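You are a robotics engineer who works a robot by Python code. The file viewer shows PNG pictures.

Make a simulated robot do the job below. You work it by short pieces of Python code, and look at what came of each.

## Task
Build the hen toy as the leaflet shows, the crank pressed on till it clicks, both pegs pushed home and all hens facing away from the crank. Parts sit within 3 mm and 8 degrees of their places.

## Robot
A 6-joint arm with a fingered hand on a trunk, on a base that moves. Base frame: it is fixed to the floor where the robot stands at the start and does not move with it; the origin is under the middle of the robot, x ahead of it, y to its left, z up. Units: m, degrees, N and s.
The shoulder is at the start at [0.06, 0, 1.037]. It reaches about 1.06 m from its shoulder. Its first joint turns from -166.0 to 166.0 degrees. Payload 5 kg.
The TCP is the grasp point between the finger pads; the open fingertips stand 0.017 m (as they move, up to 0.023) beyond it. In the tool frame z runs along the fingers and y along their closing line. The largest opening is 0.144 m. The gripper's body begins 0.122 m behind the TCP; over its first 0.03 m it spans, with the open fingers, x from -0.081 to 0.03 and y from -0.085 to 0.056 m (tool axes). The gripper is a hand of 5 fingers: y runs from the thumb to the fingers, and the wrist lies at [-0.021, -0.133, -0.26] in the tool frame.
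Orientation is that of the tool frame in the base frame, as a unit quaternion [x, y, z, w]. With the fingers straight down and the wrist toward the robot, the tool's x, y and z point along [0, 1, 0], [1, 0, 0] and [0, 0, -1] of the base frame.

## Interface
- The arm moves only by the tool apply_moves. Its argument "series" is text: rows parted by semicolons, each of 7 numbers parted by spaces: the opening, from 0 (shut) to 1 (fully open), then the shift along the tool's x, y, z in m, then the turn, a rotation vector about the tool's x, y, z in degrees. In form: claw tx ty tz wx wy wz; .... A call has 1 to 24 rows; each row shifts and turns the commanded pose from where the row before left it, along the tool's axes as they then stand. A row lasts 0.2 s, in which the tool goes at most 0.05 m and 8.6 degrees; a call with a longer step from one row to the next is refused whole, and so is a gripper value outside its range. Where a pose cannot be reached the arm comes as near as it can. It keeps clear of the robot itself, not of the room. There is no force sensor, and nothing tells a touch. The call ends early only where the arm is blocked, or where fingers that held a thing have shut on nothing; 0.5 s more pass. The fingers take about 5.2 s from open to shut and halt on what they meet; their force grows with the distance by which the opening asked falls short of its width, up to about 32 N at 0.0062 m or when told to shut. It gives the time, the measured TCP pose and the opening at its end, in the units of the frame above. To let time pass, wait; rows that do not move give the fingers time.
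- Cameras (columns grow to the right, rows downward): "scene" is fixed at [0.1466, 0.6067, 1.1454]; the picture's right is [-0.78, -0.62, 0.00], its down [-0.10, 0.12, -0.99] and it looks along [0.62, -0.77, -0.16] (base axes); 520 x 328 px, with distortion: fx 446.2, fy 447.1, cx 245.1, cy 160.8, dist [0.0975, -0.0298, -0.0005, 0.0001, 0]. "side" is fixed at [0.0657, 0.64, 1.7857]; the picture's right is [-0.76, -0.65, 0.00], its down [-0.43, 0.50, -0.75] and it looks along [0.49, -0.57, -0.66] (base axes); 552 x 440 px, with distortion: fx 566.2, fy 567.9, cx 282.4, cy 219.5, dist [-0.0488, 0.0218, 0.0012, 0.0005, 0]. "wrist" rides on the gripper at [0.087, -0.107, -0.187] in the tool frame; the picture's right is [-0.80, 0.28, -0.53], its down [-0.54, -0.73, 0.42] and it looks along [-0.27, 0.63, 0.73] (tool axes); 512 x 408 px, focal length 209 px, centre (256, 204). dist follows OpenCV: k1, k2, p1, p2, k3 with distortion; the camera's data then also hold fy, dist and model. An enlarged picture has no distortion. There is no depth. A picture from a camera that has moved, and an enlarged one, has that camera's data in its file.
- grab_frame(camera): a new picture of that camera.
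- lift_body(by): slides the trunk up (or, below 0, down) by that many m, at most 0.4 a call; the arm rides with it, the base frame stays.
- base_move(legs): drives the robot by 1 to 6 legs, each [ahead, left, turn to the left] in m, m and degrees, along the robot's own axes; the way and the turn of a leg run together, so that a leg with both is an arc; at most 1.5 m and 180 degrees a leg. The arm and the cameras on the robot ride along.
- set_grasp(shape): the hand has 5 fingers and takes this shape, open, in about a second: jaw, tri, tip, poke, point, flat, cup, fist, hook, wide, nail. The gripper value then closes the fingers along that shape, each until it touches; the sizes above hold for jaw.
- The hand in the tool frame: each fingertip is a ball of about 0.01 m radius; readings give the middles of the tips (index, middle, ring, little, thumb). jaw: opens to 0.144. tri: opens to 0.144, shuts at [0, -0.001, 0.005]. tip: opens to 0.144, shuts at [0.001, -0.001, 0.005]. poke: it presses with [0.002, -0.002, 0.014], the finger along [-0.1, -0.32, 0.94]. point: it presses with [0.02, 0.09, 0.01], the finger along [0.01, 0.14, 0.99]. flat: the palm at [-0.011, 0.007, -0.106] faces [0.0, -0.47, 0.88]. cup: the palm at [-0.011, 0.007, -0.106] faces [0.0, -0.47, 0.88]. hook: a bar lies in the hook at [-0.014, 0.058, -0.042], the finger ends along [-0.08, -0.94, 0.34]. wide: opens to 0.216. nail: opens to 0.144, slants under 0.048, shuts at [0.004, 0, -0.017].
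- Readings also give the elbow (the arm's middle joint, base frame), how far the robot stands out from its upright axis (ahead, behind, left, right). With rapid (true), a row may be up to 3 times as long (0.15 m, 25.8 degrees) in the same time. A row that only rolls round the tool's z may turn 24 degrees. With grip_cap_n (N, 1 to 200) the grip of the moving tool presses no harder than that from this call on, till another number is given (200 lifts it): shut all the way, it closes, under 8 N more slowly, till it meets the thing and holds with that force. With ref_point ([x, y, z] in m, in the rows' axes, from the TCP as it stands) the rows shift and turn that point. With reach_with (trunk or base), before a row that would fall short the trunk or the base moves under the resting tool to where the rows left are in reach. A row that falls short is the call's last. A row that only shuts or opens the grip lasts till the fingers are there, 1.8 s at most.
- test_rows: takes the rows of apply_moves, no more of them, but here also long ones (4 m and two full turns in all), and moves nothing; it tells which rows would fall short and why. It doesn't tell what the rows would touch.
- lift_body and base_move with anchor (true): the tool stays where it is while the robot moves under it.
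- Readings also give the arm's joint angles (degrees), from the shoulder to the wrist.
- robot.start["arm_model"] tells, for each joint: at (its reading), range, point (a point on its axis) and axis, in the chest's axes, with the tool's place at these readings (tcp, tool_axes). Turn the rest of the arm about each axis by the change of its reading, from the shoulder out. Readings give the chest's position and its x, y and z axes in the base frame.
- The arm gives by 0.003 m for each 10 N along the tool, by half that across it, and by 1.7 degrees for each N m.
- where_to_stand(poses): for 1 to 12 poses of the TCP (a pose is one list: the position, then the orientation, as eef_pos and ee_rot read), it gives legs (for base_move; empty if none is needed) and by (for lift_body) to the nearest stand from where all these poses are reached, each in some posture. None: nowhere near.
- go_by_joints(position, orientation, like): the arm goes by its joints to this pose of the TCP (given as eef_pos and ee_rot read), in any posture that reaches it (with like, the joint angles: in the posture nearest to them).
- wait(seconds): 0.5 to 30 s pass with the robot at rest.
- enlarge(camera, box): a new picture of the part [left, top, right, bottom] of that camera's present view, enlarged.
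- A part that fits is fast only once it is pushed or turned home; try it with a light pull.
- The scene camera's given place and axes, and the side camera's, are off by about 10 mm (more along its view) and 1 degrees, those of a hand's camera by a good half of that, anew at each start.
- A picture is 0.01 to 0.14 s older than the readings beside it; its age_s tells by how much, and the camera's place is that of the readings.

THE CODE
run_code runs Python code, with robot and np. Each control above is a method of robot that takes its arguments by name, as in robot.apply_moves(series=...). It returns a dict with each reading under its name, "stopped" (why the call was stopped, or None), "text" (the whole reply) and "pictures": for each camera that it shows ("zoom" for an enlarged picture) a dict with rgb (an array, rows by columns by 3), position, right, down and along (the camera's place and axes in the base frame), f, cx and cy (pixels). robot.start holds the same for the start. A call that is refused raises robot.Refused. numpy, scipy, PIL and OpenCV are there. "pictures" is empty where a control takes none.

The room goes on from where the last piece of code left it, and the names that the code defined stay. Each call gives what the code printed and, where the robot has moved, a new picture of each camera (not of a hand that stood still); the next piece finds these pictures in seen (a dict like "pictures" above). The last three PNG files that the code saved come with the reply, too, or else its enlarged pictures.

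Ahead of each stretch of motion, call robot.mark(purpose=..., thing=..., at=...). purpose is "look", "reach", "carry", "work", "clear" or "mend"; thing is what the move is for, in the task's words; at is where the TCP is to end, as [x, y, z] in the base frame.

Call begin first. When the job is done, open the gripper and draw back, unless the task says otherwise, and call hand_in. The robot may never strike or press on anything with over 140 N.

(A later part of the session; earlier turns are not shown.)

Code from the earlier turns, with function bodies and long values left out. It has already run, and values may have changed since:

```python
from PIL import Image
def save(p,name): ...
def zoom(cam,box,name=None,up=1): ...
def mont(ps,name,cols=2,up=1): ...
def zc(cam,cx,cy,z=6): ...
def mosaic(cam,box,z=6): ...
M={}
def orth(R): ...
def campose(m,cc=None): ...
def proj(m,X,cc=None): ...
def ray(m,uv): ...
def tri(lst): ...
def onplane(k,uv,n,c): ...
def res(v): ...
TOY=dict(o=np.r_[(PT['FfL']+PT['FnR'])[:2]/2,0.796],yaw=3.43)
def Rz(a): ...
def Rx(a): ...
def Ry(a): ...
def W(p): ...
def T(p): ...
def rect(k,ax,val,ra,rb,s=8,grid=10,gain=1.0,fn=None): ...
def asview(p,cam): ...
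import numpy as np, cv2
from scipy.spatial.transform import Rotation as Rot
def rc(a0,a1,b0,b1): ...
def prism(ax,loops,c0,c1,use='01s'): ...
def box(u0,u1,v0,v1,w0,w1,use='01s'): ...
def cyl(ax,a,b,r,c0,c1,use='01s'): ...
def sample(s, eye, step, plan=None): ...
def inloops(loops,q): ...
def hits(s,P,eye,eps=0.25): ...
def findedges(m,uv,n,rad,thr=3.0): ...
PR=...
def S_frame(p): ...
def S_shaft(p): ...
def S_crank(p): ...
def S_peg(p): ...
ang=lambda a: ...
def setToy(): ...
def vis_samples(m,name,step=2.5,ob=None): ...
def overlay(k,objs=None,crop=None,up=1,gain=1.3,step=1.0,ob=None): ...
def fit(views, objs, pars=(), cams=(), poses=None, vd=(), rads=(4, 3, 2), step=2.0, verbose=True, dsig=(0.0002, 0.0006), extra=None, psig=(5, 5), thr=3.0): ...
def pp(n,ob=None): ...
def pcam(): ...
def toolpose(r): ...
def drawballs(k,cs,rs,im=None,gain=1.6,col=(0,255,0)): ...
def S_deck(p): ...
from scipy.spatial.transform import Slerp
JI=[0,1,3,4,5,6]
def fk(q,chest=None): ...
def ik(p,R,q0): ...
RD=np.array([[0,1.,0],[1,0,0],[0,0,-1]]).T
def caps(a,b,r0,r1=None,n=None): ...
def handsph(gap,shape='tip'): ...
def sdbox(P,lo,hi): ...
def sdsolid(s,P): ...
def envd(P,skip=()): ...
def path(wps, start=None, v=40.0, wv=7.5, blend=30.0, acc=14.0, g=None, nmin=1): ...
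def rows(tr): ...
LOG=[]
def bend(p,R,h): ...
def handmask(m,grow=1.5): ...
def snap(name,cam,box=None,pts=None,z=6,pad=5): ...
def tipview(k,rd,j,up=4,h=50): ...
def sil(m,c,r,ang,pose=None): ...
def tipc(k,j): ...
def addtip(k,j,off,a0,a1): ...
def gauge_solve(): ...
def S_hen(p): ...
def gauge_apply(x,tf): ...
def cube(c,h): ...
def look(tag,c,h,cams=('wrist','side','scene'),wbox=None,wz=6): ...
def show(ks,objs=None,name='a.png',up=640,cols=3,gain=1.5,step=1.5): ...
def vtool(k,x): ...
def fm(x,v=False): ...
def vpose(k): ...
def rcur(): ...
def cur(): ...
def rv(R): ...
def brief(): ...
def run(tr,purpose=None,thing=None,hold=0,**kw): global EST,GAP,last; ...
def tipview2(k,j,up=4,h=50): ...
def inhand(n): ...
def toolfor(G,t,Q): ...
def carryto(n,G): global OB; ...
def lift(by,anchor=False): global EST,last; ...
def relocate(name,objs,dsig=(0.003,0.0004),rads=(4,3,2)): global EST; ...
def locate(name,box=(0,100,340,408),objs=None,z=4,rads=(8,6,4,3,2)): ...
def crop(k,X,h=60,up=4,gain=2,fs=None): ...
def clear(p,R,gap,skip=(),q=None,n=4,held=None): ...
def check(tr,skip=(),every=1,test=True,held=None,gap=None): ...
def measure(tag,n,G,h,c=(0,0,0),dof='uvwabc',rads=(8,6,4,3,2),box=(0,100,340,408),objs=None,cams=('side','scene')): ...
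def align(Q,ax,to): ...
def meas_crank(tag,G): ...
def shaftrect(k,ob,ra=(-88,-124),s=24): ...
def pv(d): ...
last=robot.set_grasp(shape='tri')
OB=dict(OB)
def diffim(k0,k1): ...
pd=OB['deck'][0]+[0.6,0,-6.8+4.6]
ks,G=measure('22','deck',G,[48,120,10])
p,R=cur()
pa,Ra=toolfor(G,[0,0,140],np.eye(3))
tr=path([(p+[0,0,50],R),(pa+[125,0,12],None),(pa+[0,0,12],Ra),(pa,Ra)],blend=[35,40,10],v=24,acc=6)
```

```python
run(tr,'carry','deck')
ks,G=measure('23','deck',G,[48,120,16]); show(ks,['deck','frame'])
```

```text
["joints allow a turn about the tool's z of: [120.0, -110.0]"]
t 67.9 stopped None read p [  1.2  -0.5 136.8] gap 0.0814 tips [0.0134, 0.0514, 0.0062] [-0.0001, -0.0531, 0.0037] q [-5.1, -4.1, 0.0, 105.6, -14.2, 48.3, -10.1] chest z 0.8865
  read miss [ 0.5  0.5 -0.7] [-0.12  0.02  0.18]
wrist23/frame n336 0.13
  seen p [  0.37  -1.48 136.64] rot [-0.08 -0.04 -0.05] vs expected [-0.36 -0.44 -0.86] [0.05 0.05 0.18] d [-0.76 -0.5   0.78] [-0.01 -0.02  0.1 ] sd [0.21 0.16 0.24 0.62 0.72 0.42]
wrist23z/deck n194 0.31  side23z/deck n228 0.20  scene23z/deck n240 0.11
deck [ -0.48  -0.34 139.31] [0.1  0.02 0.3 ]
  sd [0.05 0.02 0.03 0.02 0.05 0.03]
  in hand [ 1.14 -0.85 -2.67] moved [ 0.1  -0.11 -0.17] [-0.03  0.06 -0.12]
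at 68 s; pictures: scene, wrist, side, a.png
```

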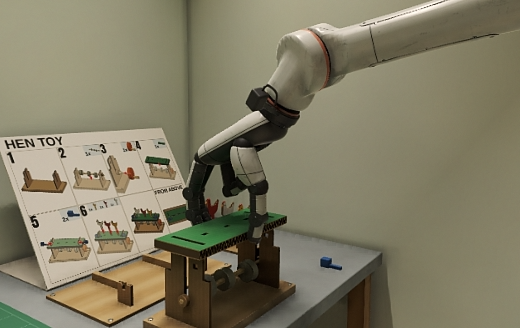

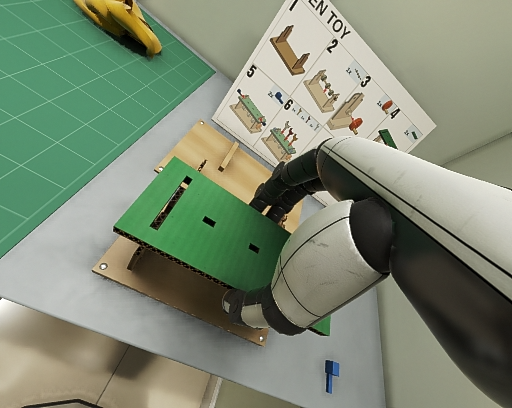

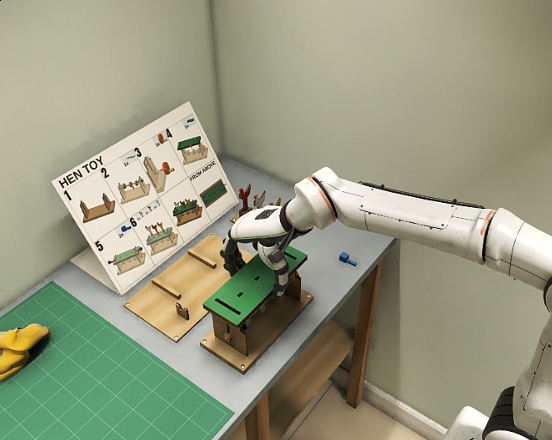

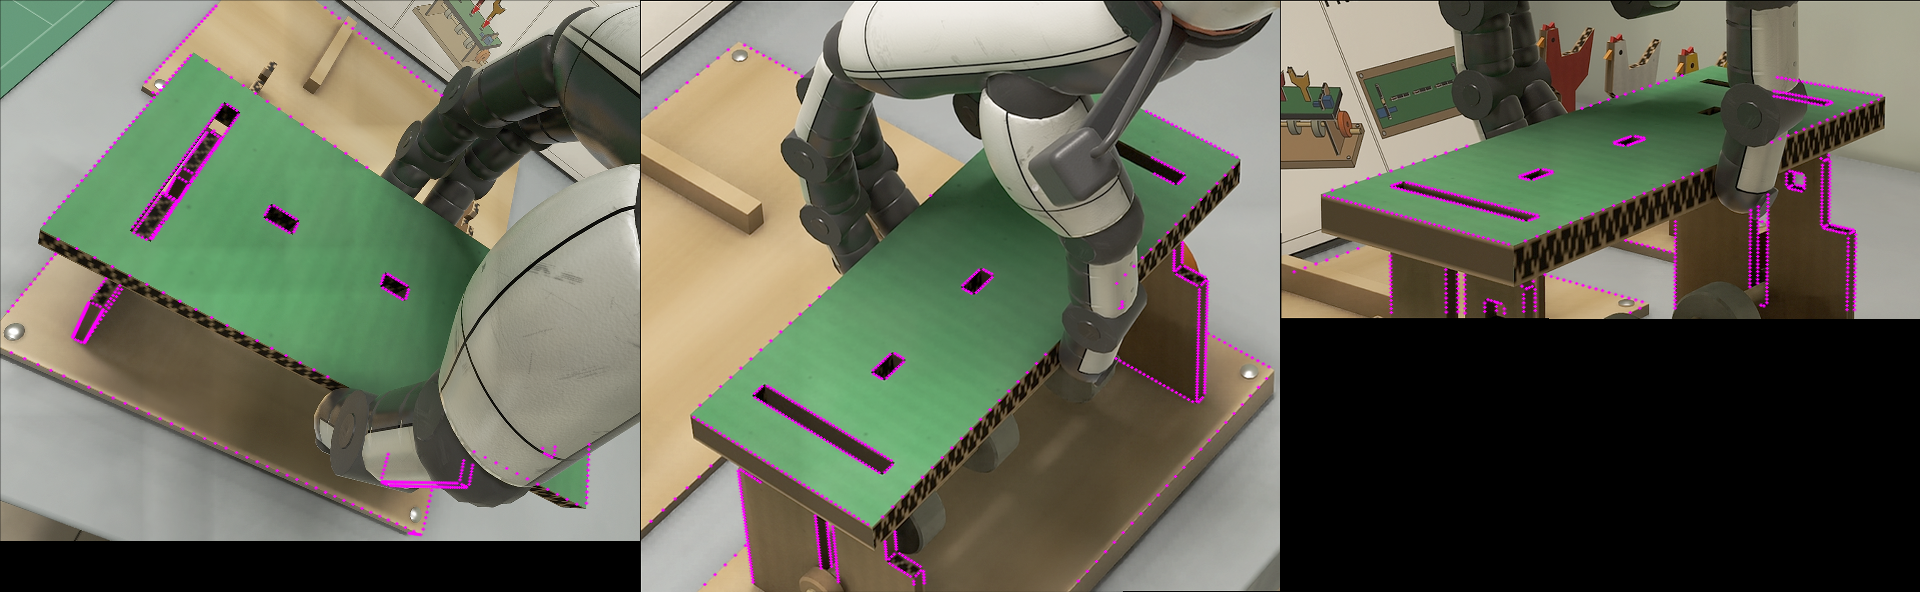

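```python
p1,R1=toolfor(G,[0,0.05,136.5],np.eye(3)); p2,R2=toolfor(G,[0,0.05,130],np.eye(3))
run(path([(p1,R1),(p2,R2)],blend=0.5,v=2.5,acc=1.5),'carry','deck'); CMD=cur()
ks,G2=measure('24','deck',G,[48,120,16]); show(ks,['deck','frame'])
```

```text
["joints allow a turn about the tool's z of: [130.0, -110.0]"]
t 69.3 stopped None read p [  2.   -1.7 129. ] gap 0.0814 tips [0.0134, 0.0514, 0.0062] [-0.0001, -0.0531, 0.0037] q [-5.3, -3.8, 0.0, 106.4, -14.6, 47.0, -8.6] chest z 0.8865
  read miss [ 1.2 -0.6  1.7] [ 0.1   0.15 -0.11]
wrist24/frame n371 0.16
  seen p [  1.19  -1.22 128.29] rot [-0.12  0.04 -0.55] vs expected [ 0.34 -0.12  0.96] [ 0.06  0.1  -0.2 ] d [-0.71 -0.69 -0.71] [-0.01  0.04 -0.02] sd [0.18 0.14 0.21 0.57 0.66 0.4 ]
wrist24z/deck n195 0.32  side24z/deck n236 0.21  scene24z/deck n244 0.10
deck [  0.36  -0.09 130.95] [ 0.08  0.11 -0.2 ]
  sd [0.05 0.02 0.03 0.02 0.05 0.03]
  in hand [ 1.11 -0.84 -2.66] moved [-0.03  0.    0.01] [ 0.02  0.02 -0.  ]
at 69 s; pictures: scene, wrist, side, a.png
```

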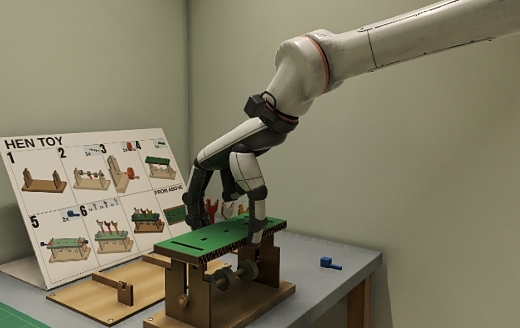

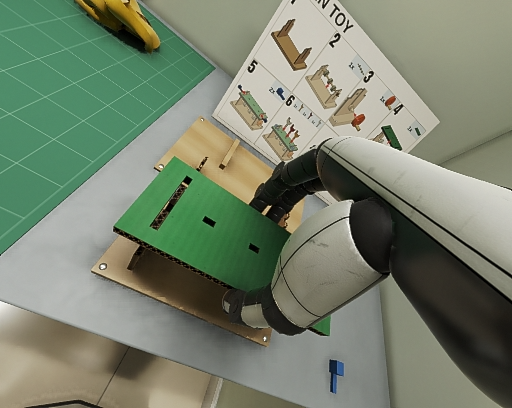

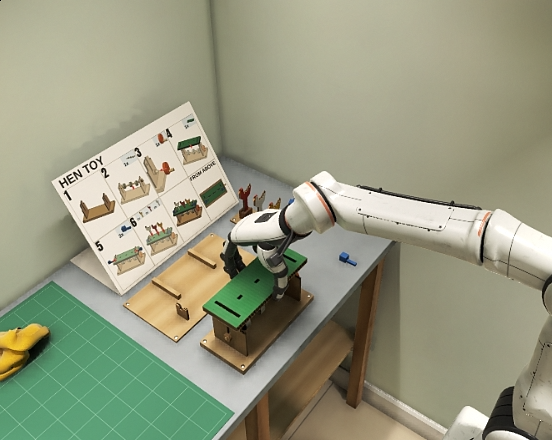

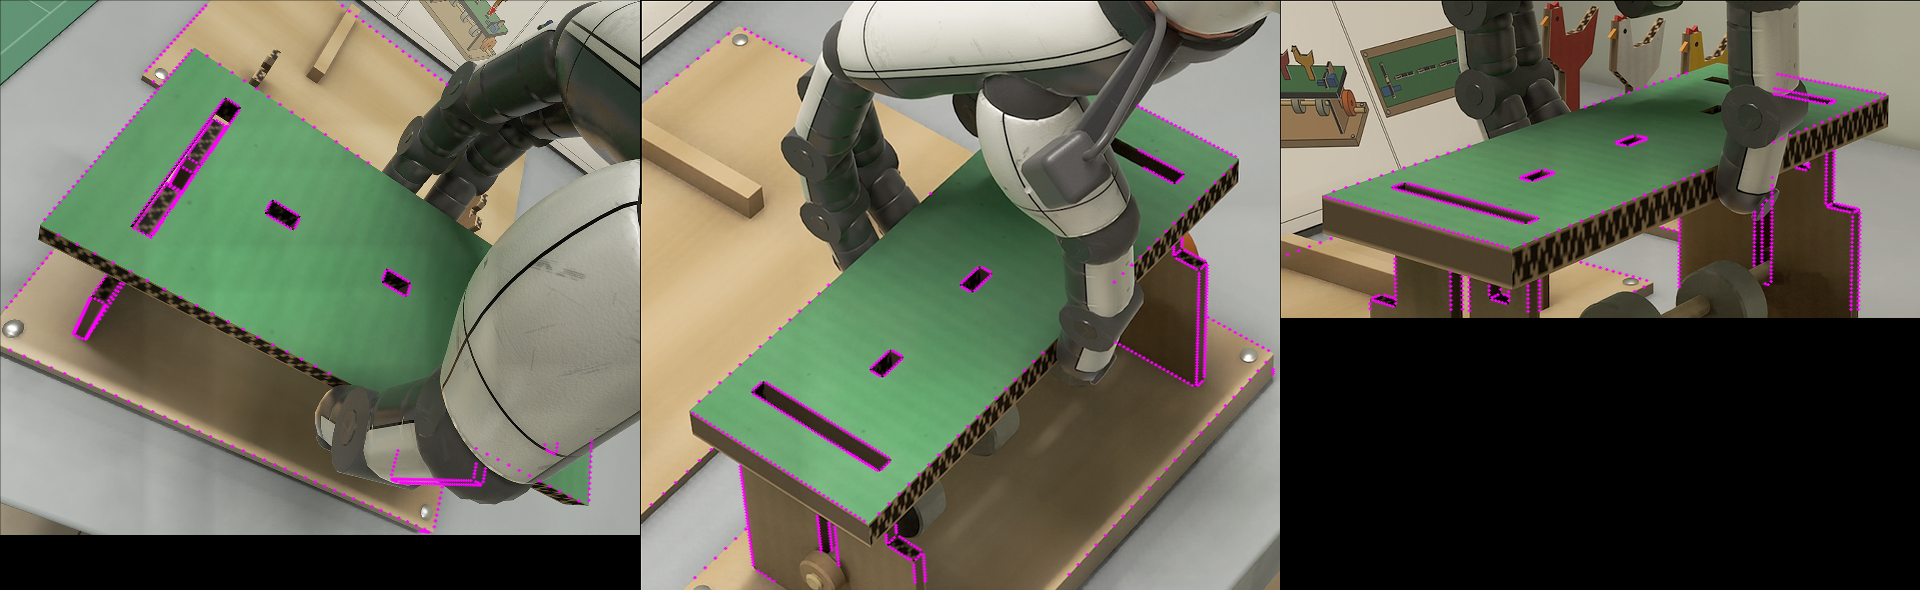

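```python
G=G2; p1,R1=toolfor(G,[0.05,0,127],Rz(-0.03)); p2,R2=toolfor(G,[0.05,0,100.9],Rz(-0.03))
run(path([(p1,R1),(p2,R2)],blend=1,v=6,acc=2.5),'carry','deck'); CMD=cur()
ks,G2=measure('25','deck',G,[48,120,16]); show(ks,['deck','frame'])
```

```text
["joints allow a turn about the tool's z of: [130.0, -120.0]"]
t 71.1 stopped None read p [ 0.5 -2.1 98.2] gap 0.0814 tips [0.0134, 0.0514, 0.0062] [-0.0001, -0.0531, 0.0037] q [-5.2, -3.1, 0.0, 109.9, -13.4, 42.2, -7.1] chest z 0.8865
  read miss [-0.4 -1.  -0.1] [ 0.12  0.16 -0.07]
wrist25/frame n407 0.22
  seen p [ 0.54 -1.71 99.  ] rot [-0.07  0.04 -0.57] vs expected [-0.35 -0.59  0.76] [ 0.13  0.12 -0.18] d [-0.29 -0.34  0.47] [ 0.02  0.08 -0.01] sd [0.14 0.11 0.17 0.52 0.56 0.37]
wrist25z/deck n159 0.26  side25z/deck n191 0.30  scene25z/deck n181 0.16
deck [ -0.22  -0.54 101.61] [-0.04  0.14 -0.21]
  sd [0.05 0.02 0.04 0.02 0.06 0.03]
  in hand [ 1.16 -0.78 -2.61] moved [0.05 0.06 0.05] [ 0.02 -0.16 -0.01]
at 71 s; pictures: scene, wrist, side, a.png
```

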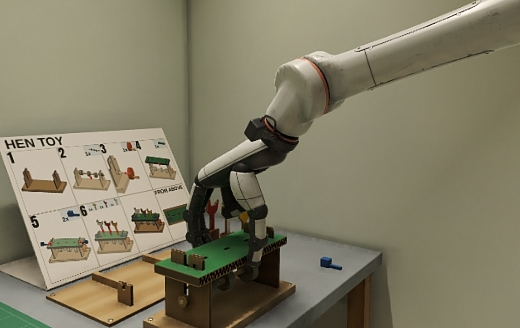

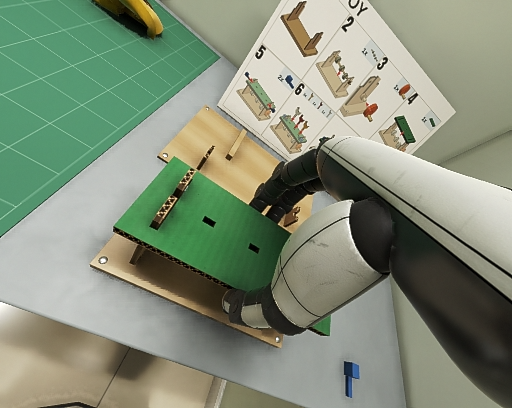

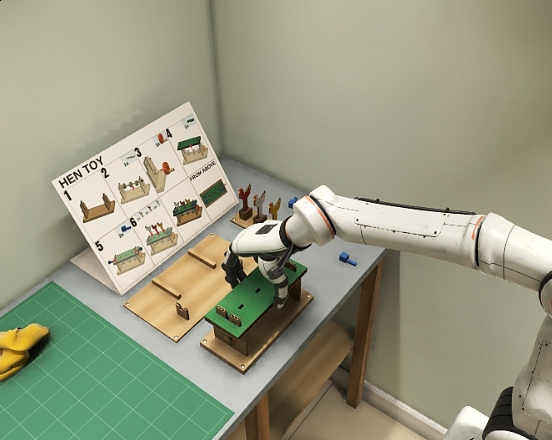

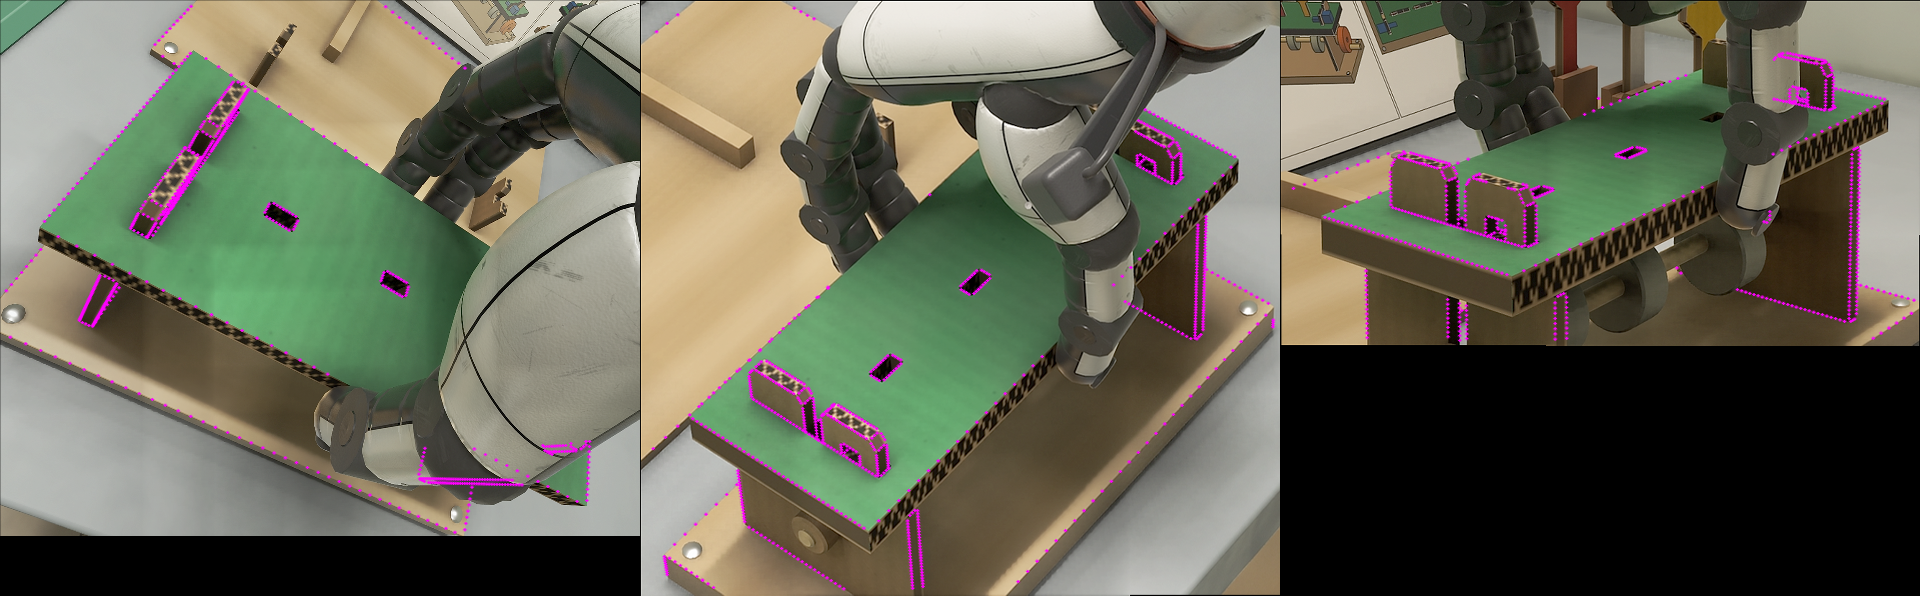

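```python
EST=CMD; p,R=cur(); run([(p,R,0),(p,R,104)],'clear','deck')
PR['dt']=14.0
OB=dict(OB); locate('wrist26',objs=['frame']); k2=look('26d',OB['deck'][0],[48,120,10],('side','scene')); fit(k2+['wrist26'],['deck'],poses=dict(deck='uvwabc'),rads=(4,2)); pp('deck')
def yawof(n): Q=OB[n][1]; return np.degrees(np.arctan2(Q[1,0],Q[0,0]))
def peggrasp(n,typ,lean,b,dy=0,h=12.2,back=3.0):
    t,Q=OB[n]; R=Rz(yawof(n)+(90 if typ=='A' else -90)+dy)@Ry(-b)@Rx(-lean if typ=='A' else lean)@RD
    return t+Q@[-back,0,h]-R@[0.3,-0.5,4.3],R
def ikpath(wps,q=None):
    q=np.array(last['joint angles'] if q is None else q)
    for p,R,g in path(wps): q,e=ik(W(p),Rz(TOY['yaw'])@R,q)
    return q,e
for lean in (0,10,20):
  for b in (-4,-6,-8):
    for dy in (0,4):
        p,R=peggrasp('peg1','B',lean,b,dy); q,e=ikpath([([0,0,170],RD),(p+[0,0,130],R),(p,R)]); print('peg1 B',lean,b,dy,np.round(q[JI]),round(e,4),clear(p,R,28,('peg1','table'),q,2))
for lean in (10,15,20,25):
  for b in (0,-4):
    p,R=peggrasp('peg2','A',lean,b); q,e=ikpath([([0,0,170],RD),(p+[0,0,130],R),(p,R)]); print('peg2 A',lean,b,np.round(q[JI]),round(e,4),clear(p,R,28,('peg2','table'),q,3))
```

```text
["joints allow a turn about the tool's z of: [130.0, -120.0]"]
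t 72.8 stopped None read p [ 1.  -1.8 98. ] gap 0.1038 tips [0.0128, 0.0624, 0.0051] [0.0003, -0.0639, 0.0044] q [-5.3, -3.0, 0.0, 109.8, -13.4, 42.1, -7.0] chest z 0.8865
  read miss [ 0.1 -0.7 -0.3] [ 0.12  0.16 -0.07]
wrist26/frame n426 0.24
  seen p [ 1.08 -1.43 98.7 ] rot [-0.09  0.03 -0.57] vs expected [ 0.19 -0.31  0.46] [ 0.11  0.11 -0.18] d [-0.19 -0.38  0.44] [ 0.02  0.09 -0.01] sd [0.13 0.11 0.17 0.53 0.55 0.39]
side26d/deck n198 0.30  scene26d/deck n184 0.18  wrist26/deck n166 0.15
deck [  0.13  -0.28 101.23] [ 0.02  0.04 -0.18]
peg1 B 0 -4 0 [  30.   35.   70.  -12.  116. -165.] 0.0 [(-1.3, 'wallR', 'arm'), (67.5, 'crank', 'curl')]
peg1 B 0 -4 4 [  29.   36.   69.  -15.  119. -170.] 0.0 [(0.7, 'wallR', 'arm'), (63.7, 'crank', 'curl')]
peg1 B 0 -6 0 [  29.   34.   71.  -12.  114. -164.] 0.0 [(8.3, 'wallR', 'arm'), (65.1, 'crank', 'curl')]
peg1 B 0 -6 4 [  29.   35.   70.  -15.  116. -168.] 0.0 [(10.2, 'wallR', 'arm'), (61.2, 'crank', 'curl')]
peg1 B 0 -8 0 [  28.   33.   73.  -12.  111. -162.] 0.0 [(17.9, 'wallR', 'arm'), (62.7, 'crank', 'curl')]
peg1 B 0 -8 4 [  28.   34.   71.  -15.  114. -166.] 0.0 [(19.8, 'wallR', 'arm'), (58.8, 'crank', 'curl')]
peg1 B 10 -4 0 [  28.   43.   58.  -24.  131. -165.] 0.0 [(-1.2, 'wallR', 'arm'), (67.9, 'crank', 'curl')]
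peg1 B 10 -4 4 [  27.   44.   57.  -27.  134. -170.] 0.0 [(3.9, 'wallR', 'arm'), (62.9, 'crank', 'curl')]
peg1 B 10 -6 0 [  27.   42.   60.  -24.  128. -163.] 0.0 [(8.0, 'wallR', 'arm'), (65.8, 'crank', 'curl')]
peg1 B 10 -6 4 [  26.   42.   58.  -27.  131. -168.] 0.0 [(13.0, 'wallR', 'arm'), (61.0, 'crank', 'curl')]
peg1 B 10 -8 0 [  26.   41.   61.  -23.  126. -161.] 0.0 [(17.3, 'wallR', 'arm'), (63.5, 'crank', 'curl')]
peg1 B 10 -8 4 [  26.   41.   60.  -26.  128. -166.] 0.0 [(22.3, 'wallR', 'arm'), (58.7, 'crank', 'curl')]
peg1 B 20 -4 0 [  26.   53.   44.  -94.  207. -225.] 0.0 [(2.1, 'wallR', 'arm'), (67.2, 'henY', 'palm')]
peg1 B 20 -4 4 [  25.   54.   42.  -49.  158. -181.] 0.0 [(8.8, 'wallR', 'arm'), (63.8, 'crank', 'curl')]
peg1 B 20 -6 0 [  25.   51.   46.  -41.  149. -170.] 0.0 [(8.2, 'wallR', 'arm'), (66.1, 'crank', 'curl')]
peg1 B 20 -6 4 [  25.   52.   44.  -97.  207. -228.] 0.0 [(17.8, 'wallR', 'arm'), (61.5, 'crank', 'curl')]
peg1 B 20 -8 0 [  25.   50.   47. -103.  214. -231.] 0.0 [(17.5, 'wallR', 'arm'), (63.8, 'crank', 'curl')]
peg1 B 20 -8 4 [  24.   51.   46. -102.  211. -231.] 0.0 [(25.5, 'wallR', 'arm'), (59.2, 'crank', 'curl')]
peg2 A 10 0 [ 27.  45.  55.  12.  59. -80.] 0.0 [(6.5, 'wallR', 'arm'), (31.1, 'henW', 'index'), (43.0, 'henR', 'index')]
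peg2 A 10 -4 [ 25.  48.  49.   4.  65. -77.] 0.0 [(12.1, 'wallR', 'arm'), (29.3, 'henW', 'index'), (37.1, 'henR', 'index')]
peg2 A 15 0 [ 25.  41.  62.  12.  51. -79.] 0.0 [(21.7, 'henW', 'index'), (28.0, 'wallR', 'arm'), (38.6, 'henR', 'index')]
peg2 A 15 -4 [ 24.  44.  56.   4.  57. -76.] 0.0 [(19.6, 'henW', 'index'), (32.4, 'henR', 'index'), (33.6, 'wallR', 'arm')]
peg2 A 20 0 [ 24.  38.  68.  12.  44. -78.] 0.0 [(12.4, 'henW', 'index'), (29.5, 'henY', 'palm'), (35.6, 'henR', 'index')]
peg2 A 20 -4 [ 23.  40.  63.   4.  49. -74.] 0.0 [(9.6, 'henW', 'index'), (29.2, 'henR', 'index'), (31.5, 'henY', 'palm')]
peg2 A 25 0 [ 23.  35.  73.  12.  36. -76.] 0.0 [(3.1, 'henW', 'index'), (19.1, 'henY', 'palm'), (34.1, 'henR', 'index')]
peg2 A 25 -4 [ 21.  37.  68.   3.  41. -72.] 0.0 [(-0.6, 'henW', 'index'), (21.4, 'henY', 'palm'), (28.0, 'henR', 'index')]
at 73 s; pictures: scene, wrist, side, 943_zoom.png, 944_zoom.png, 945_zoom.png
```

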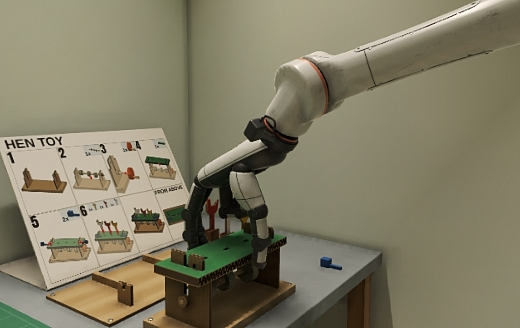

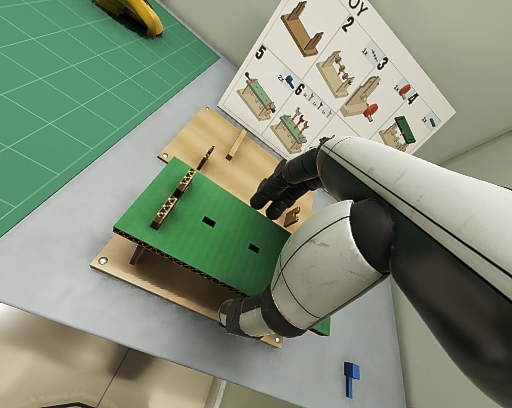

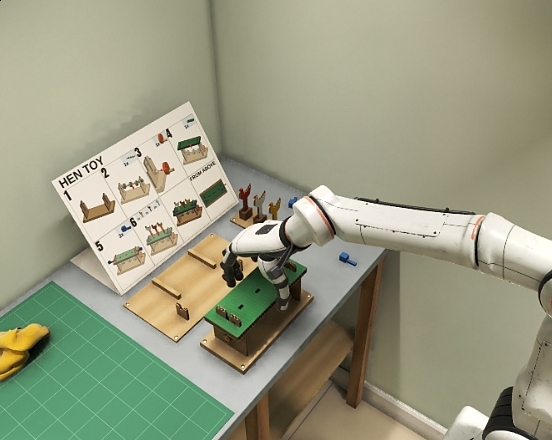

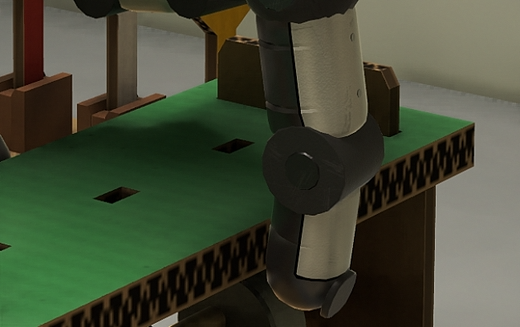

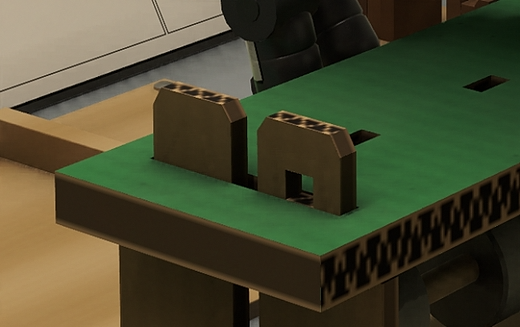

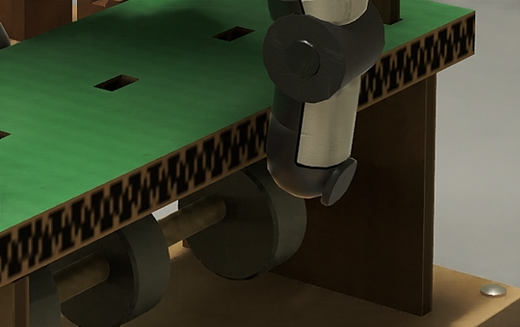

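```python
p,R=cur(); tr=path([(p+[0,0,30],R),(p+[8,-15,62],R,116)],blend=20,v=18,acc=7); run(tr,'clear','deck')
pg,Rg=peggrasp('peg2','A',16,0,h=13.6)
robot.mark(purpose='reach',thing='peg',at=list(W(pg)))
last=robot.set_grasp(shape='tip'); GAP=144.
for t in ([0.3,23,6],[0,-24,3.8],[0.8,15.5,5],[0,-16,3.3]): print((pg+Rg@t-OB['peg2'][0])@OB['peg2'][1])
p,R=cur(); sl=Slerp([0,1],Rot.from_matrix([R,Rg]))
tr=path([([60,-150,172],sl(0.4).as_matrix()),(pg+[-22,18,140],Rg,42),(pg+[0,0,60],Rg,28),(pg+[0,0,20],Rg,27)],blend=[60,60,25],v=28,acc=8); check(tr,every=2)
```

```text
["joints allow a turn about the tool's z of: [120.0, -110.0]"]
t 74.9 stopped None read p [  8.1 -16.5 161.8] gap 0.1153 tips [0.0131, 0.0662, 0.0059] [-0.0014, -0.0693, 0.0035] q [-3.3, -3.1, 0.0, 101.2, -14.2, 52.4, -13.2] chest z 0.8865
  read miss [-0.9 -0.1  1.1] [0.01 0.05 0.11]
[-2.5314 23.5    11.9659]
[ -2.8494 -23.5     14.1633]
[-3.2877 16.     12.7893]
[ -2.9873 -15.5     14.644 ]
0 | [  9. -16. 161.] | 144 | [ -3.  -3. 101. -14.  52. -13.] |  | 52.9 deck/ttip | 83.4 frame/ttip | 104.7 shaft/ttip
2 | [ 15. -32. 162.] | 139 | [ -1.  -2. 100. -13.  52. -17.] |  | 50.6 deck/ttip | 67.3 frame/ttip | 98.5 shaft/ttip
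4 | [ 31. -73. 166.] | 126 | [  3.   1.  97.  -9.  53. -27.] |  | 35 frame/ttip | 50.1 deck/ttip | 90.1 crank/ttip
6 | [  50. -123.  169.] | 111 | [  8.   5.  91.  -5.  54. -38.] |  | 46.6 frame/ttip | 55.1 deck/ttip | 81.7 crank/ttip
8 | [  71. -172.  170.] | 96 | [ 13.  10.  85.  -2.  56. -48.] |  | 81.3 deck/ttip | 81.7 henY/itip | 87.4 frame/ttip
10 | [  94. -221.  167.] | 80 | [ 17.  16.  78.  -0.  58. -57.] |  | 49.8 henY/itip | 68.1 henW/itip | 105 henR/itip
12 | [ 117. -269.  163.] | 65 | [ 20.  22.  70.   1.  61. -65.] |  | 46.4 henY/itip | 55.9 henW/itip | 90.1 henR/itip
14 | [ 140. -316.  158.] | 49 | [ 23.  30.  60.   2.  64. -72.] |  | 56.7 henW/itip | 57.8 henY/itip | 72.4 wallR/arm
16 | [ 161. -348.  123.] | 36 | [ 25.  36.  55.   4.  63. -76.] |  | 42.5 wallR/arm | 58.5 henW/index | 69 henY/index
18 | [ 172. -358.   73.] | 28 | [ 25.  39.  57.   7.  58. -77.] |  | 33.1 wallR/arm | 42.3 henW/index | 44.4 peg2/itip
20 | [ 173. -359.   42.] | 27 | [ 25.  40.  60.  10.  53. -78.] |  | 16.4 peg2/itip | 28.1 table/itip | 30.4 henW/index
21 | [ 173. -359.   38.] | 27 | [ 25.  40.  61.  10.  53. -78.] |  | 12.8 peg2/itip | 23.5 table/itip | 28.5 henW/index
every row is in reach
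at 76 s; pictures: scene, wrist, side
```

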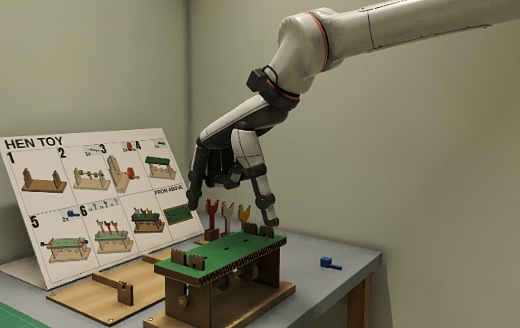

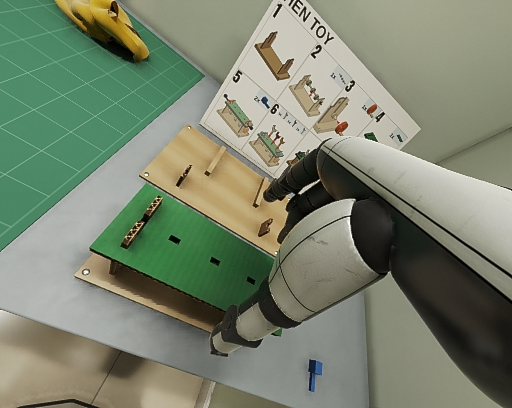

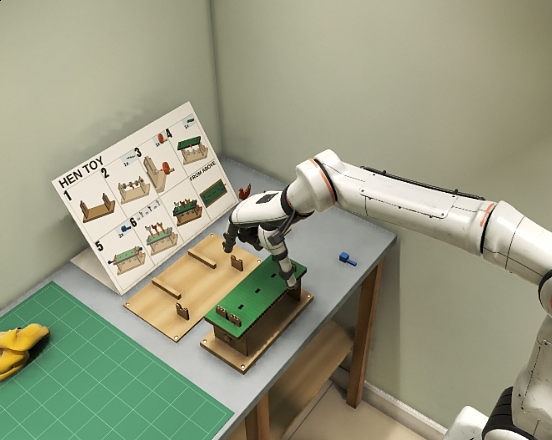

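```python
tr=[(a,b,max(26,144-6.5*i)) for i,(a,b,g) in enumerate(tr)]
run(tr,'reach','peg')
OB=dict(OB); locate('wrist27',objs=['frame','peg2','henY','henW','henR'],z=5)
ks=['wrist27']+look('27',OB['peg2'][0]+[0,0,22],[42,25,28],('side','scene'))
p,R=cur(); ims=[]
for k in ks:
    crop(k,p+[0,0,-12],150 if k=='wrist27' else 130,2.2); ims.append(drawballs('_t',[W(p+R@np.array(last['fingertips'][j])*1e3) for j in (0,4)],[0.0093,0.0105],gain=1.8))
mont(ims,'a.png',cols=3)
```

```text
["joints allow a turn about the tool's z of: [20.0, -30.0]"]
t 81.3 stopped None read p [ 176.4 -356.9   39.7] gap 0.0232 tips [0.0012, 0.0229, 0.0058] [-0.0003, -0.0239, 0.0052] q [24.8, 39.8, 0.0, 60.6, 10.1, 52.8, -78.2] chest z 0.8855
  read miss [2.9 1.8 1.9] [-0.14 -0.13  0.05]
wrist27/frame n113 0.13  wrist27/peg2 n44 0.76  wrist27/henY n139 0.45  wrist27/henW n115 0.48  wrist27/henR n82 0.70
  seen p [ 175.34 -356.84   39.6 ] rot [-16.07  -2.87  18.63] vs expected [1.87 1.83 1.78] [-0.17 -0.28  0.21] d [-0.08  0.26  1.01] [-0.06 -0.08 -0.01] sd [0.11 0.1  0.1  0.46 0.61 0.49]
at 81 s; pictures: scene, wrist, side, a.png
```

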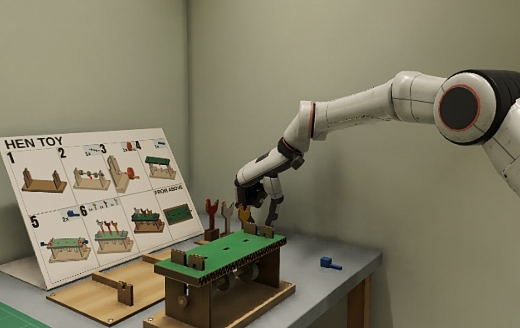

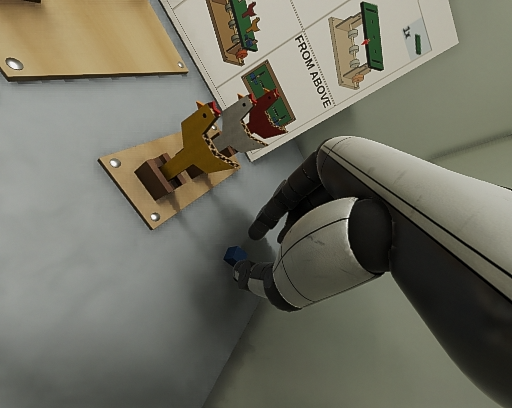

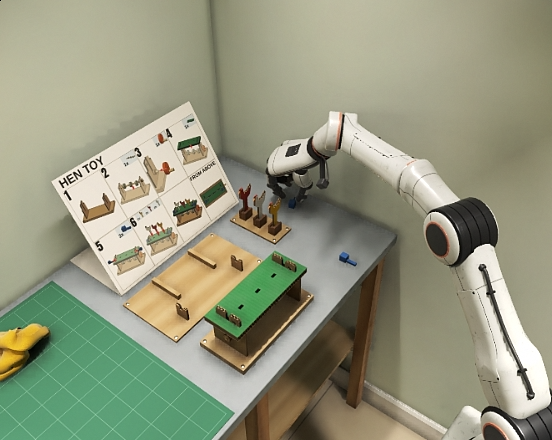

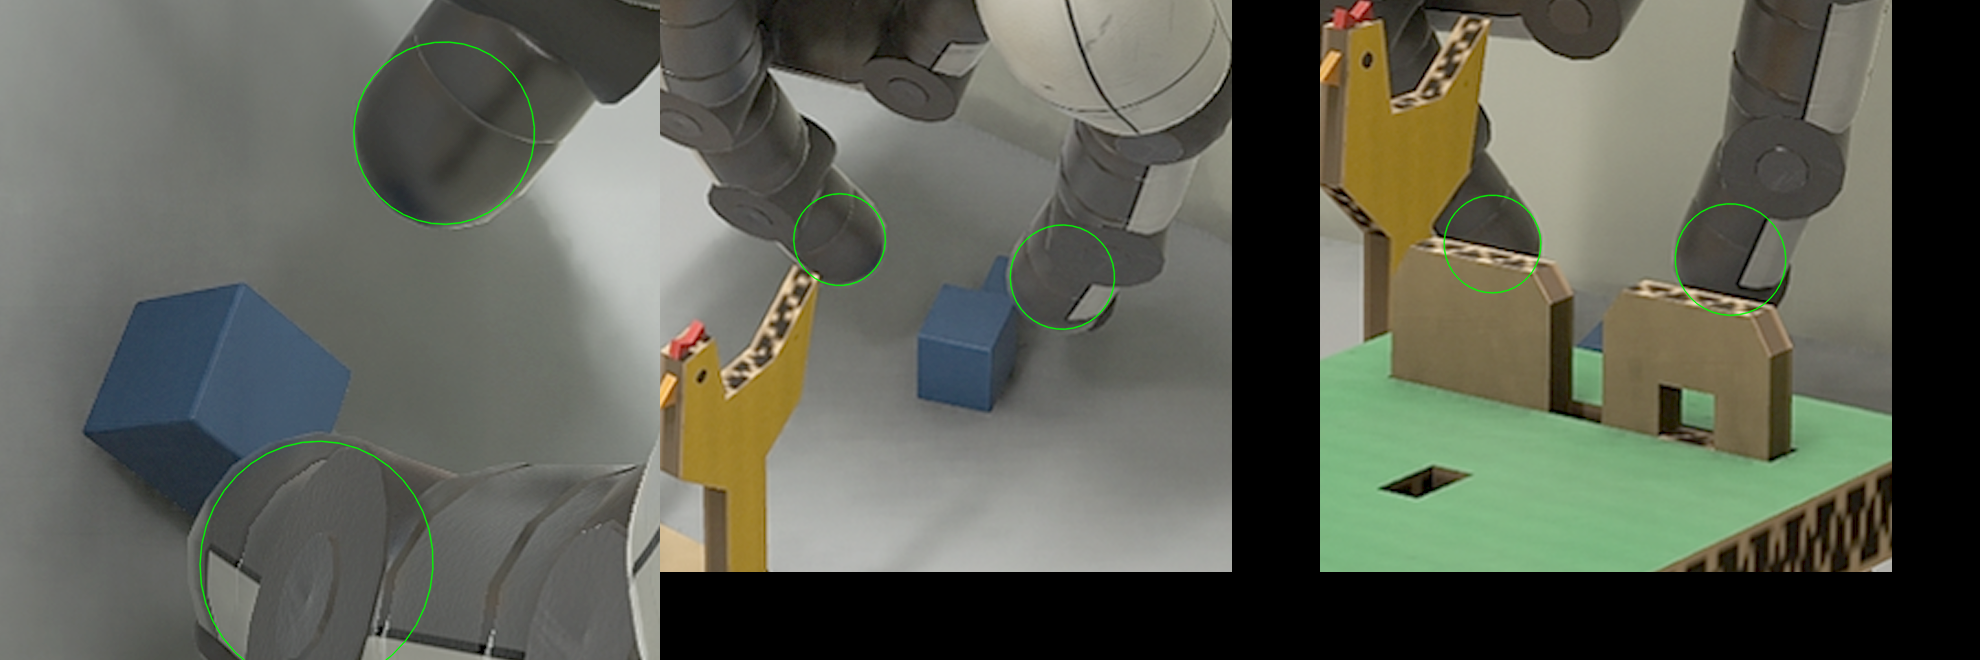

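```python
tr=path([(pg+[0.3,0.3,10],Rg),(pg+[0.3,0.3,0],Rg)],blend=5,v=7,acc=3); run(tr,'reach','peg'); CMD=cur()
locate('wrist28',objs=['frame','peg2','henY','henW','henR'],z=5); p,R=cur()
for t in ([0.3,23,6],[0,-24,3.8],[0.8,15.5,5],[0,-16,3.3]): print((p+R@t-OB['peg2'][0])@OB['peg2'][1])
ks=['wrist28']+look('28',OB['peg2'][0]+[0,0,15],[42,25,20],('side',))
ims=[]
for k in ks:
    crop(k,p+[0,0,-5],150 if k=='wrist28' else 110,2.4); ims.append(drawballs('_t',[W(p+R@t) for t in ([0.3,23,6],[0,-24,3.8])],[0.0093,0.0105],gain=1.8))
mont(ims,'a.png',cols=2)
```

```text
["joints allow a turn about the tool's z of: [20.0, -30.0]"]
t 82.7 stopped None read p [ 176.  -359.2   18.4] gap 0.0231 tips [0.0012, 0.0229, 0.0058] [-0.0003, -0.0239, 0.0052] q [25.0, 40.4, 0.0, 62.6, 12.2, 50.0, -79.2] chest z 0.8856
  read miss [ 2.2 -0.9  0.6] [-0.23 -0.06  0.04]
wrist28/frame n105 0.14  wrist28/peg2 n37 0.75  wrist28/henY n117 0.48  wrist28/henW n74 0.45  wrist28/henR n52 0.79
  seen p [ 174.92 -358.71   18.39] rot [-16.08  -2.85  18.64] vs expected [ 1.15 -0.35  0.58] [-0.18 -0.26  0.22] d [0.37 0.77 0.75] [-0.04 -0.1   0.04] sd [0.11 0.1  0.1  0.47 0.72 0.56]
[-2.0878 24.8825 12.6224]
[ -2.2332 -22.1242  14.6655]
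[-2.8186 17.3772 13.418 ]
[ -2.4042 -14.1266  15.1715]
at 83 s; pictures: scene, wrist, side, a.png
```

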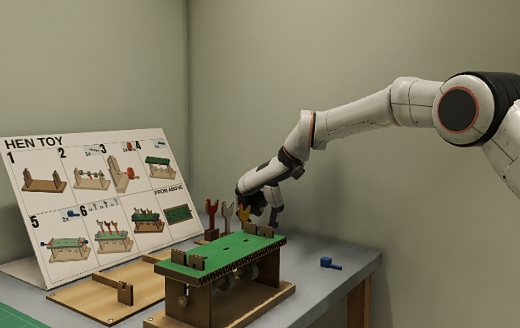

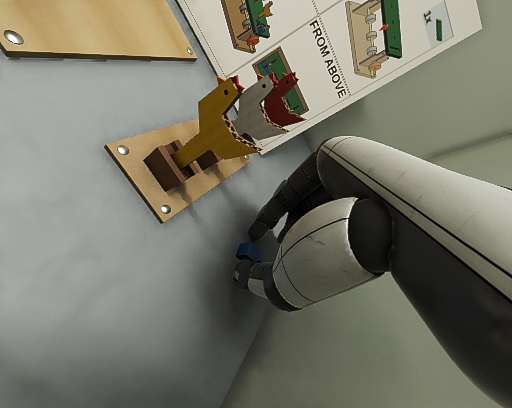

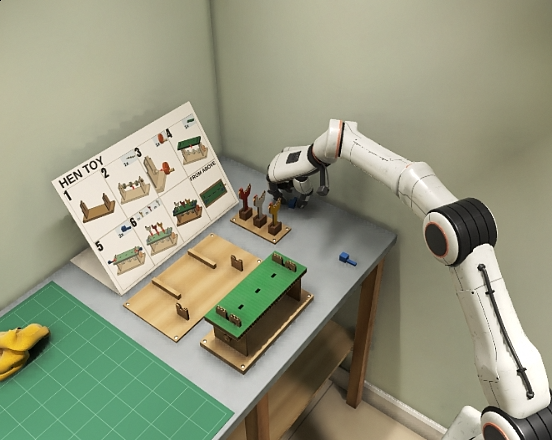

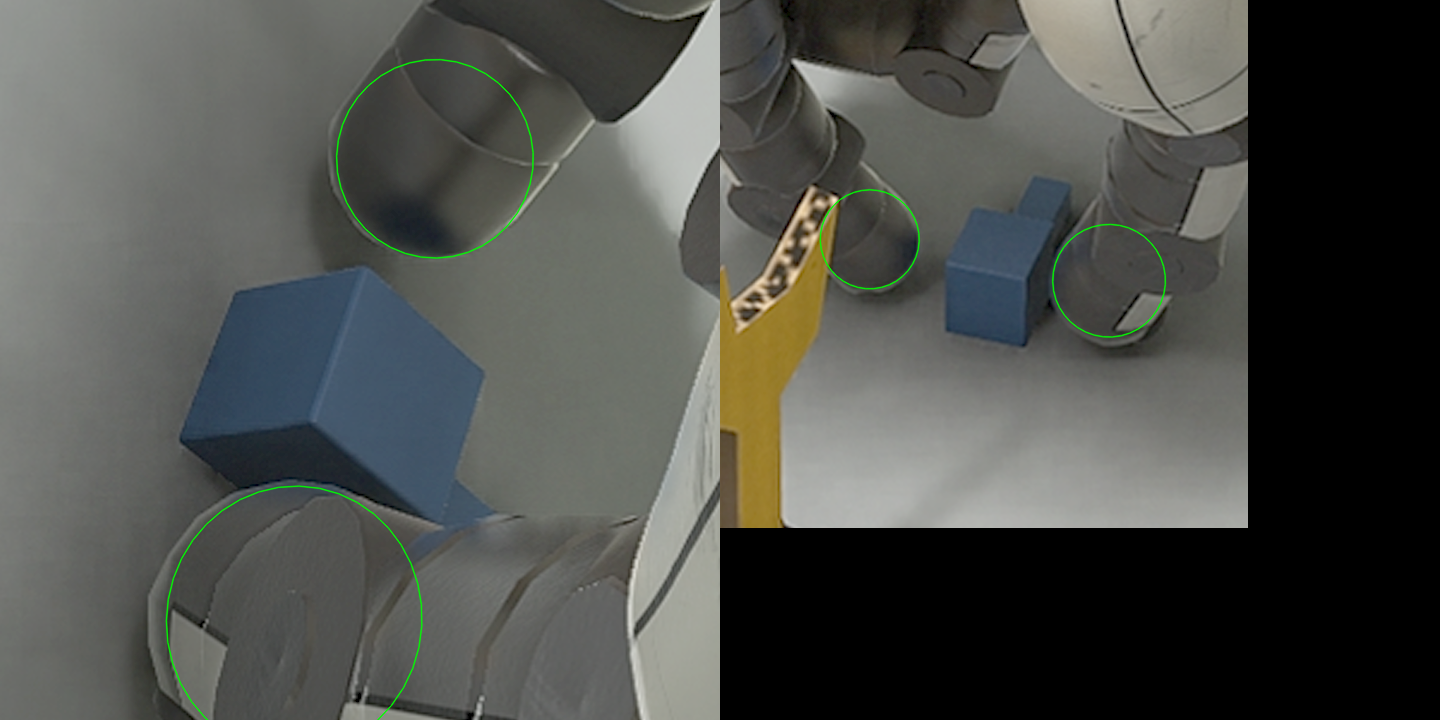

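```python
p,R=cur(); Q=OB['peg2'][1]; p2=p+Q@[-0.3,-1.3,-0.7]
run([(p,R,26),(p2,R,23),(p2,R,20),(p2,R,0)],'reach','peg',grip_cap_n=10); CMD=cur()
G=inhand('peg2'); ks,G=measure('29','peg2',G,[30,30,16],c=[0,-8,10],objs=['frame','henY','henW','henR'],cams=('side',)); show(ks,['peg2'],gain=1.9)
p,R=cur()
for j in (0,4): print((p+R@np.array(last['fingertips'][j])*1e3-OB['peg2'][0])@OB['peg2'][1])
HU=(PR['hu0']+PR['hu1'])/2; VO=PR['wv']+PR['wt']; DW=101.25; LP=PR['gx']+PR['gl']
pa,Ra=toolfor(G,[HU,VO+LP+5,DW+1.5],Rz(-90)); sl=Slerp([0,1],Rot.from_matrix([R,Ra]))
tr=path([(p+[0,0,60],R),(p+[-25,20,145],R),([-5,70,175],Ra),(pa+[0,6,40],Ra),(pa+[0,5,2],Ra),(pa,Ra)],blend=[30,60,40,20,4],v=34,acc=9); print(len(tr)); check(tr,held=('peg2',G),gap=14)
```

```text
["joints allow a turn about the tool's z of: [20.0, -30.0]"]
t 84.0 stopped None read p [ 173.9 -358.4   17.5] gap 0.0168 tips [0.0007, 0.0161, 0.0047] [-0.0007, -0.0177, 0.0043] q [25.0, 40.1, 0.0, 63.1, 12.4, 49.8, -79.3] chest z 0.8856
  read miss [ 0.3  0.4 -0.2] [-0.04  0.2  -0.18]
wrist29/frame n106 0.12  wrist29/henY n124 0.56  wrist29/henW n73 0.54  wrist29/henR n50 0.52
  seen p [ 173.42 -358.41   17.66] rot [-16.04  -2.85  18.58] vs expected [-0.18  0.43 -0.03] [ 0.04 -0.01 -0.06] d [ 0.81  0.33 -0.13] [-0.09 -0.05  0.02] sd [0.14 0.12 0.14 0.59 0.89 0.68]
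wrist29z/peg2 n23 0.17  side29z/peg2 n42 0.19
peg2 [ 174.63 -362.84   -0.59] [ -0.8   -0.82 -70.19]
  sd [0.42 0.31 0.52 0.8  1.34 0.54]
  in hand [ 0.69 -0.34 18.8 ] moved [-0.72  0.29  0.79] [ 0.42 -0.85 -1.47]
[-3.4432 16.2695 13.8755]
[ -2.8355 -17.5527  14.048 ]
25
0 | [ 173. -358.   18.] | 0 | [ 25.  40.  64.  13.  49. -79.] |  | -0.8 table/HELD | 19.8 henW/index | 32.8 wallR/arm
1 | [ 173. -358.   23.] | 0 | [ 25.  40.  63.  12.  50. -79.] |  | 4.9 table/HELD | 22.2 henW/index | 32.8 wallR/arm
2 | [ 173. -358.   38.] | 0 | [ 25.  39.  62.  11.  52. -79.] |  | 19.3 table/HELD | 28 henW/index | 32.8 wallR/arm
3 | [ 173. -358.   61.] | 0 | [ 25.  39.  59.   9.  55. -78.] |  | 33 wallR/arm | 37.5 henW/index | 42.5 table/HELD
4 | [ 169. -355.   92.] | 0 | [ 25.  38.  57.   6.  59. -77.] |  | 36.4 wallR/arm | 48.4 henW/index | 58.2 henR/index
5 | [ 160. -348.  124.] | 0 | [ 25.  35.  56.   4.  62. -77.] |  | 43.4 wallR/arm | 61.2 henW/index | 66.5 henY/index
6 | [ 149. -332.  151.] | 0 | [ 24.  32.  58.   3.  64. -75.] |  | 58.8 wallR/arm | 63 henY/HELD | 67.6 henW/itip
7 | [ 136. -304.  163.] | 0 | [ 22.  27.  64.   1.  62. -71.] |  | 52 henY/HELD | 66.8 henW/itip | 90.4 wallR/arm
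8 | [ 124. -273.  165.] | 0 | [ 19.  22.  71.  -0.  58. -65.] |  | 47.2 henY/HELD | 70.1 henW/itip | 107.6 henR/itip
9 | [ 112. -241.  166.] | 0 | [ 16.  18.  76.  -2.  55. -59.] |  | 47.2 henY/HELD | 74.9 henW/itip | 115.4 henR/itip
10 | [ 100. -210.  167.] | 0 | [ 13.  14.  81.  -5.  53. -52.] |  | 53.1 henY/HELD | 87.8 henW/itip | 112.5 deck/ttip
11 | [  88. -178.  167.] | 0 | [ 10.  10.  86.  -9.  51. -45.] |  | 64.5 henY/HELD | 85.3 deck/ttip | 96.4 frame/thumb
12 | [  76. -147.  168.] | 0 | [  6.   7.  89. -14.  50. -37.] |  | 62.5 deck/HELD | 68 frame/ttip | 86.8 henY/HELD
13 | [  65. -115.  169.] | 0 | [  2.   5.  92. -19.  50. -29.] |  | 44.9 frame/ttip | 51.6 deck/HELD | 90.4 crank/ttip
14 | [ 53. -84. 170.] | 0 | [ -2.   3.  95. -24.  51. -22.] |  | 36.1 frame/HELD | 50.9 deck/HELD | 88.6 crank/HELD
15 | [ 41. -52. 171.] | 0 | [ -6.   1.  96. -30.  52. -14.] |  | 35.2 frame/HELD | 51.8 deck/HELD | 88.9 crank/HELD
16 | [ 29. -21. 172.] | 0 | [-11.  -0.  98. -35.  54.  -6.] |  | 45 frame/HELD | 52.7 deck/HELD | 88.6 shaft/HELD
17 | [ 17.  11. 173.] | 0 | [-15.  -1.  98. -40.  57.   0.] |  | 53.6 deck/HELD | 70.4 frame/HELD | 87.3 shaft/HELD
18 | [  6.  42. 174.] | 0 | [-20.  -2.  99. -45.  60.   7.] |  | 54.5 deck/HELD | 55.1 frame/HELD | 81.3 shaft/HELD
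19 | [ -4.  74. 173.] | 0 | [-25.  -1.  98. -49.  64.  12.] |  | 35.5 frame/HELD | 53.1 deck/HELD | 79.8 shaft/HELD
20 | [-11. 107. 168.] | 0 | [-29.  -0.  98. -52.  66.  16.] |  | 29.4 frame/HELD | 48.4 deck/HELD | 76 shaft/HELD
21 | [-17. 136. 160.] | 0 | [-32.   1.  97. -54.  68.  20.] |  | 21.4 frame/HELD | 40.2 deck/HELD | 77.6 shaft/HELD
22 | [-18. 143. 139.] | 0 | [-33.   2. 100. -55.  65.  23.] |  | 10.4 frame/HELD | 19 deck/HELD | 61.5 shaft/HELD
23 | [-18. 142. 124.] | 0 | [-33.   2. 101. -55.  63.  25.] |  | 4.7 deck/HELD | 9.5 frame/HELD | 47.5 shaft/HELD
24 | [-18. 138. 121.] | 0 | [-33.   2. 102. -55.  62.  25.] |  | 1.5 deck/HELD | 5 frame/HELD | 44 shaft/HELD
every row is in reach
at 84 s; pictures: scene, wrist, side, a.png
```

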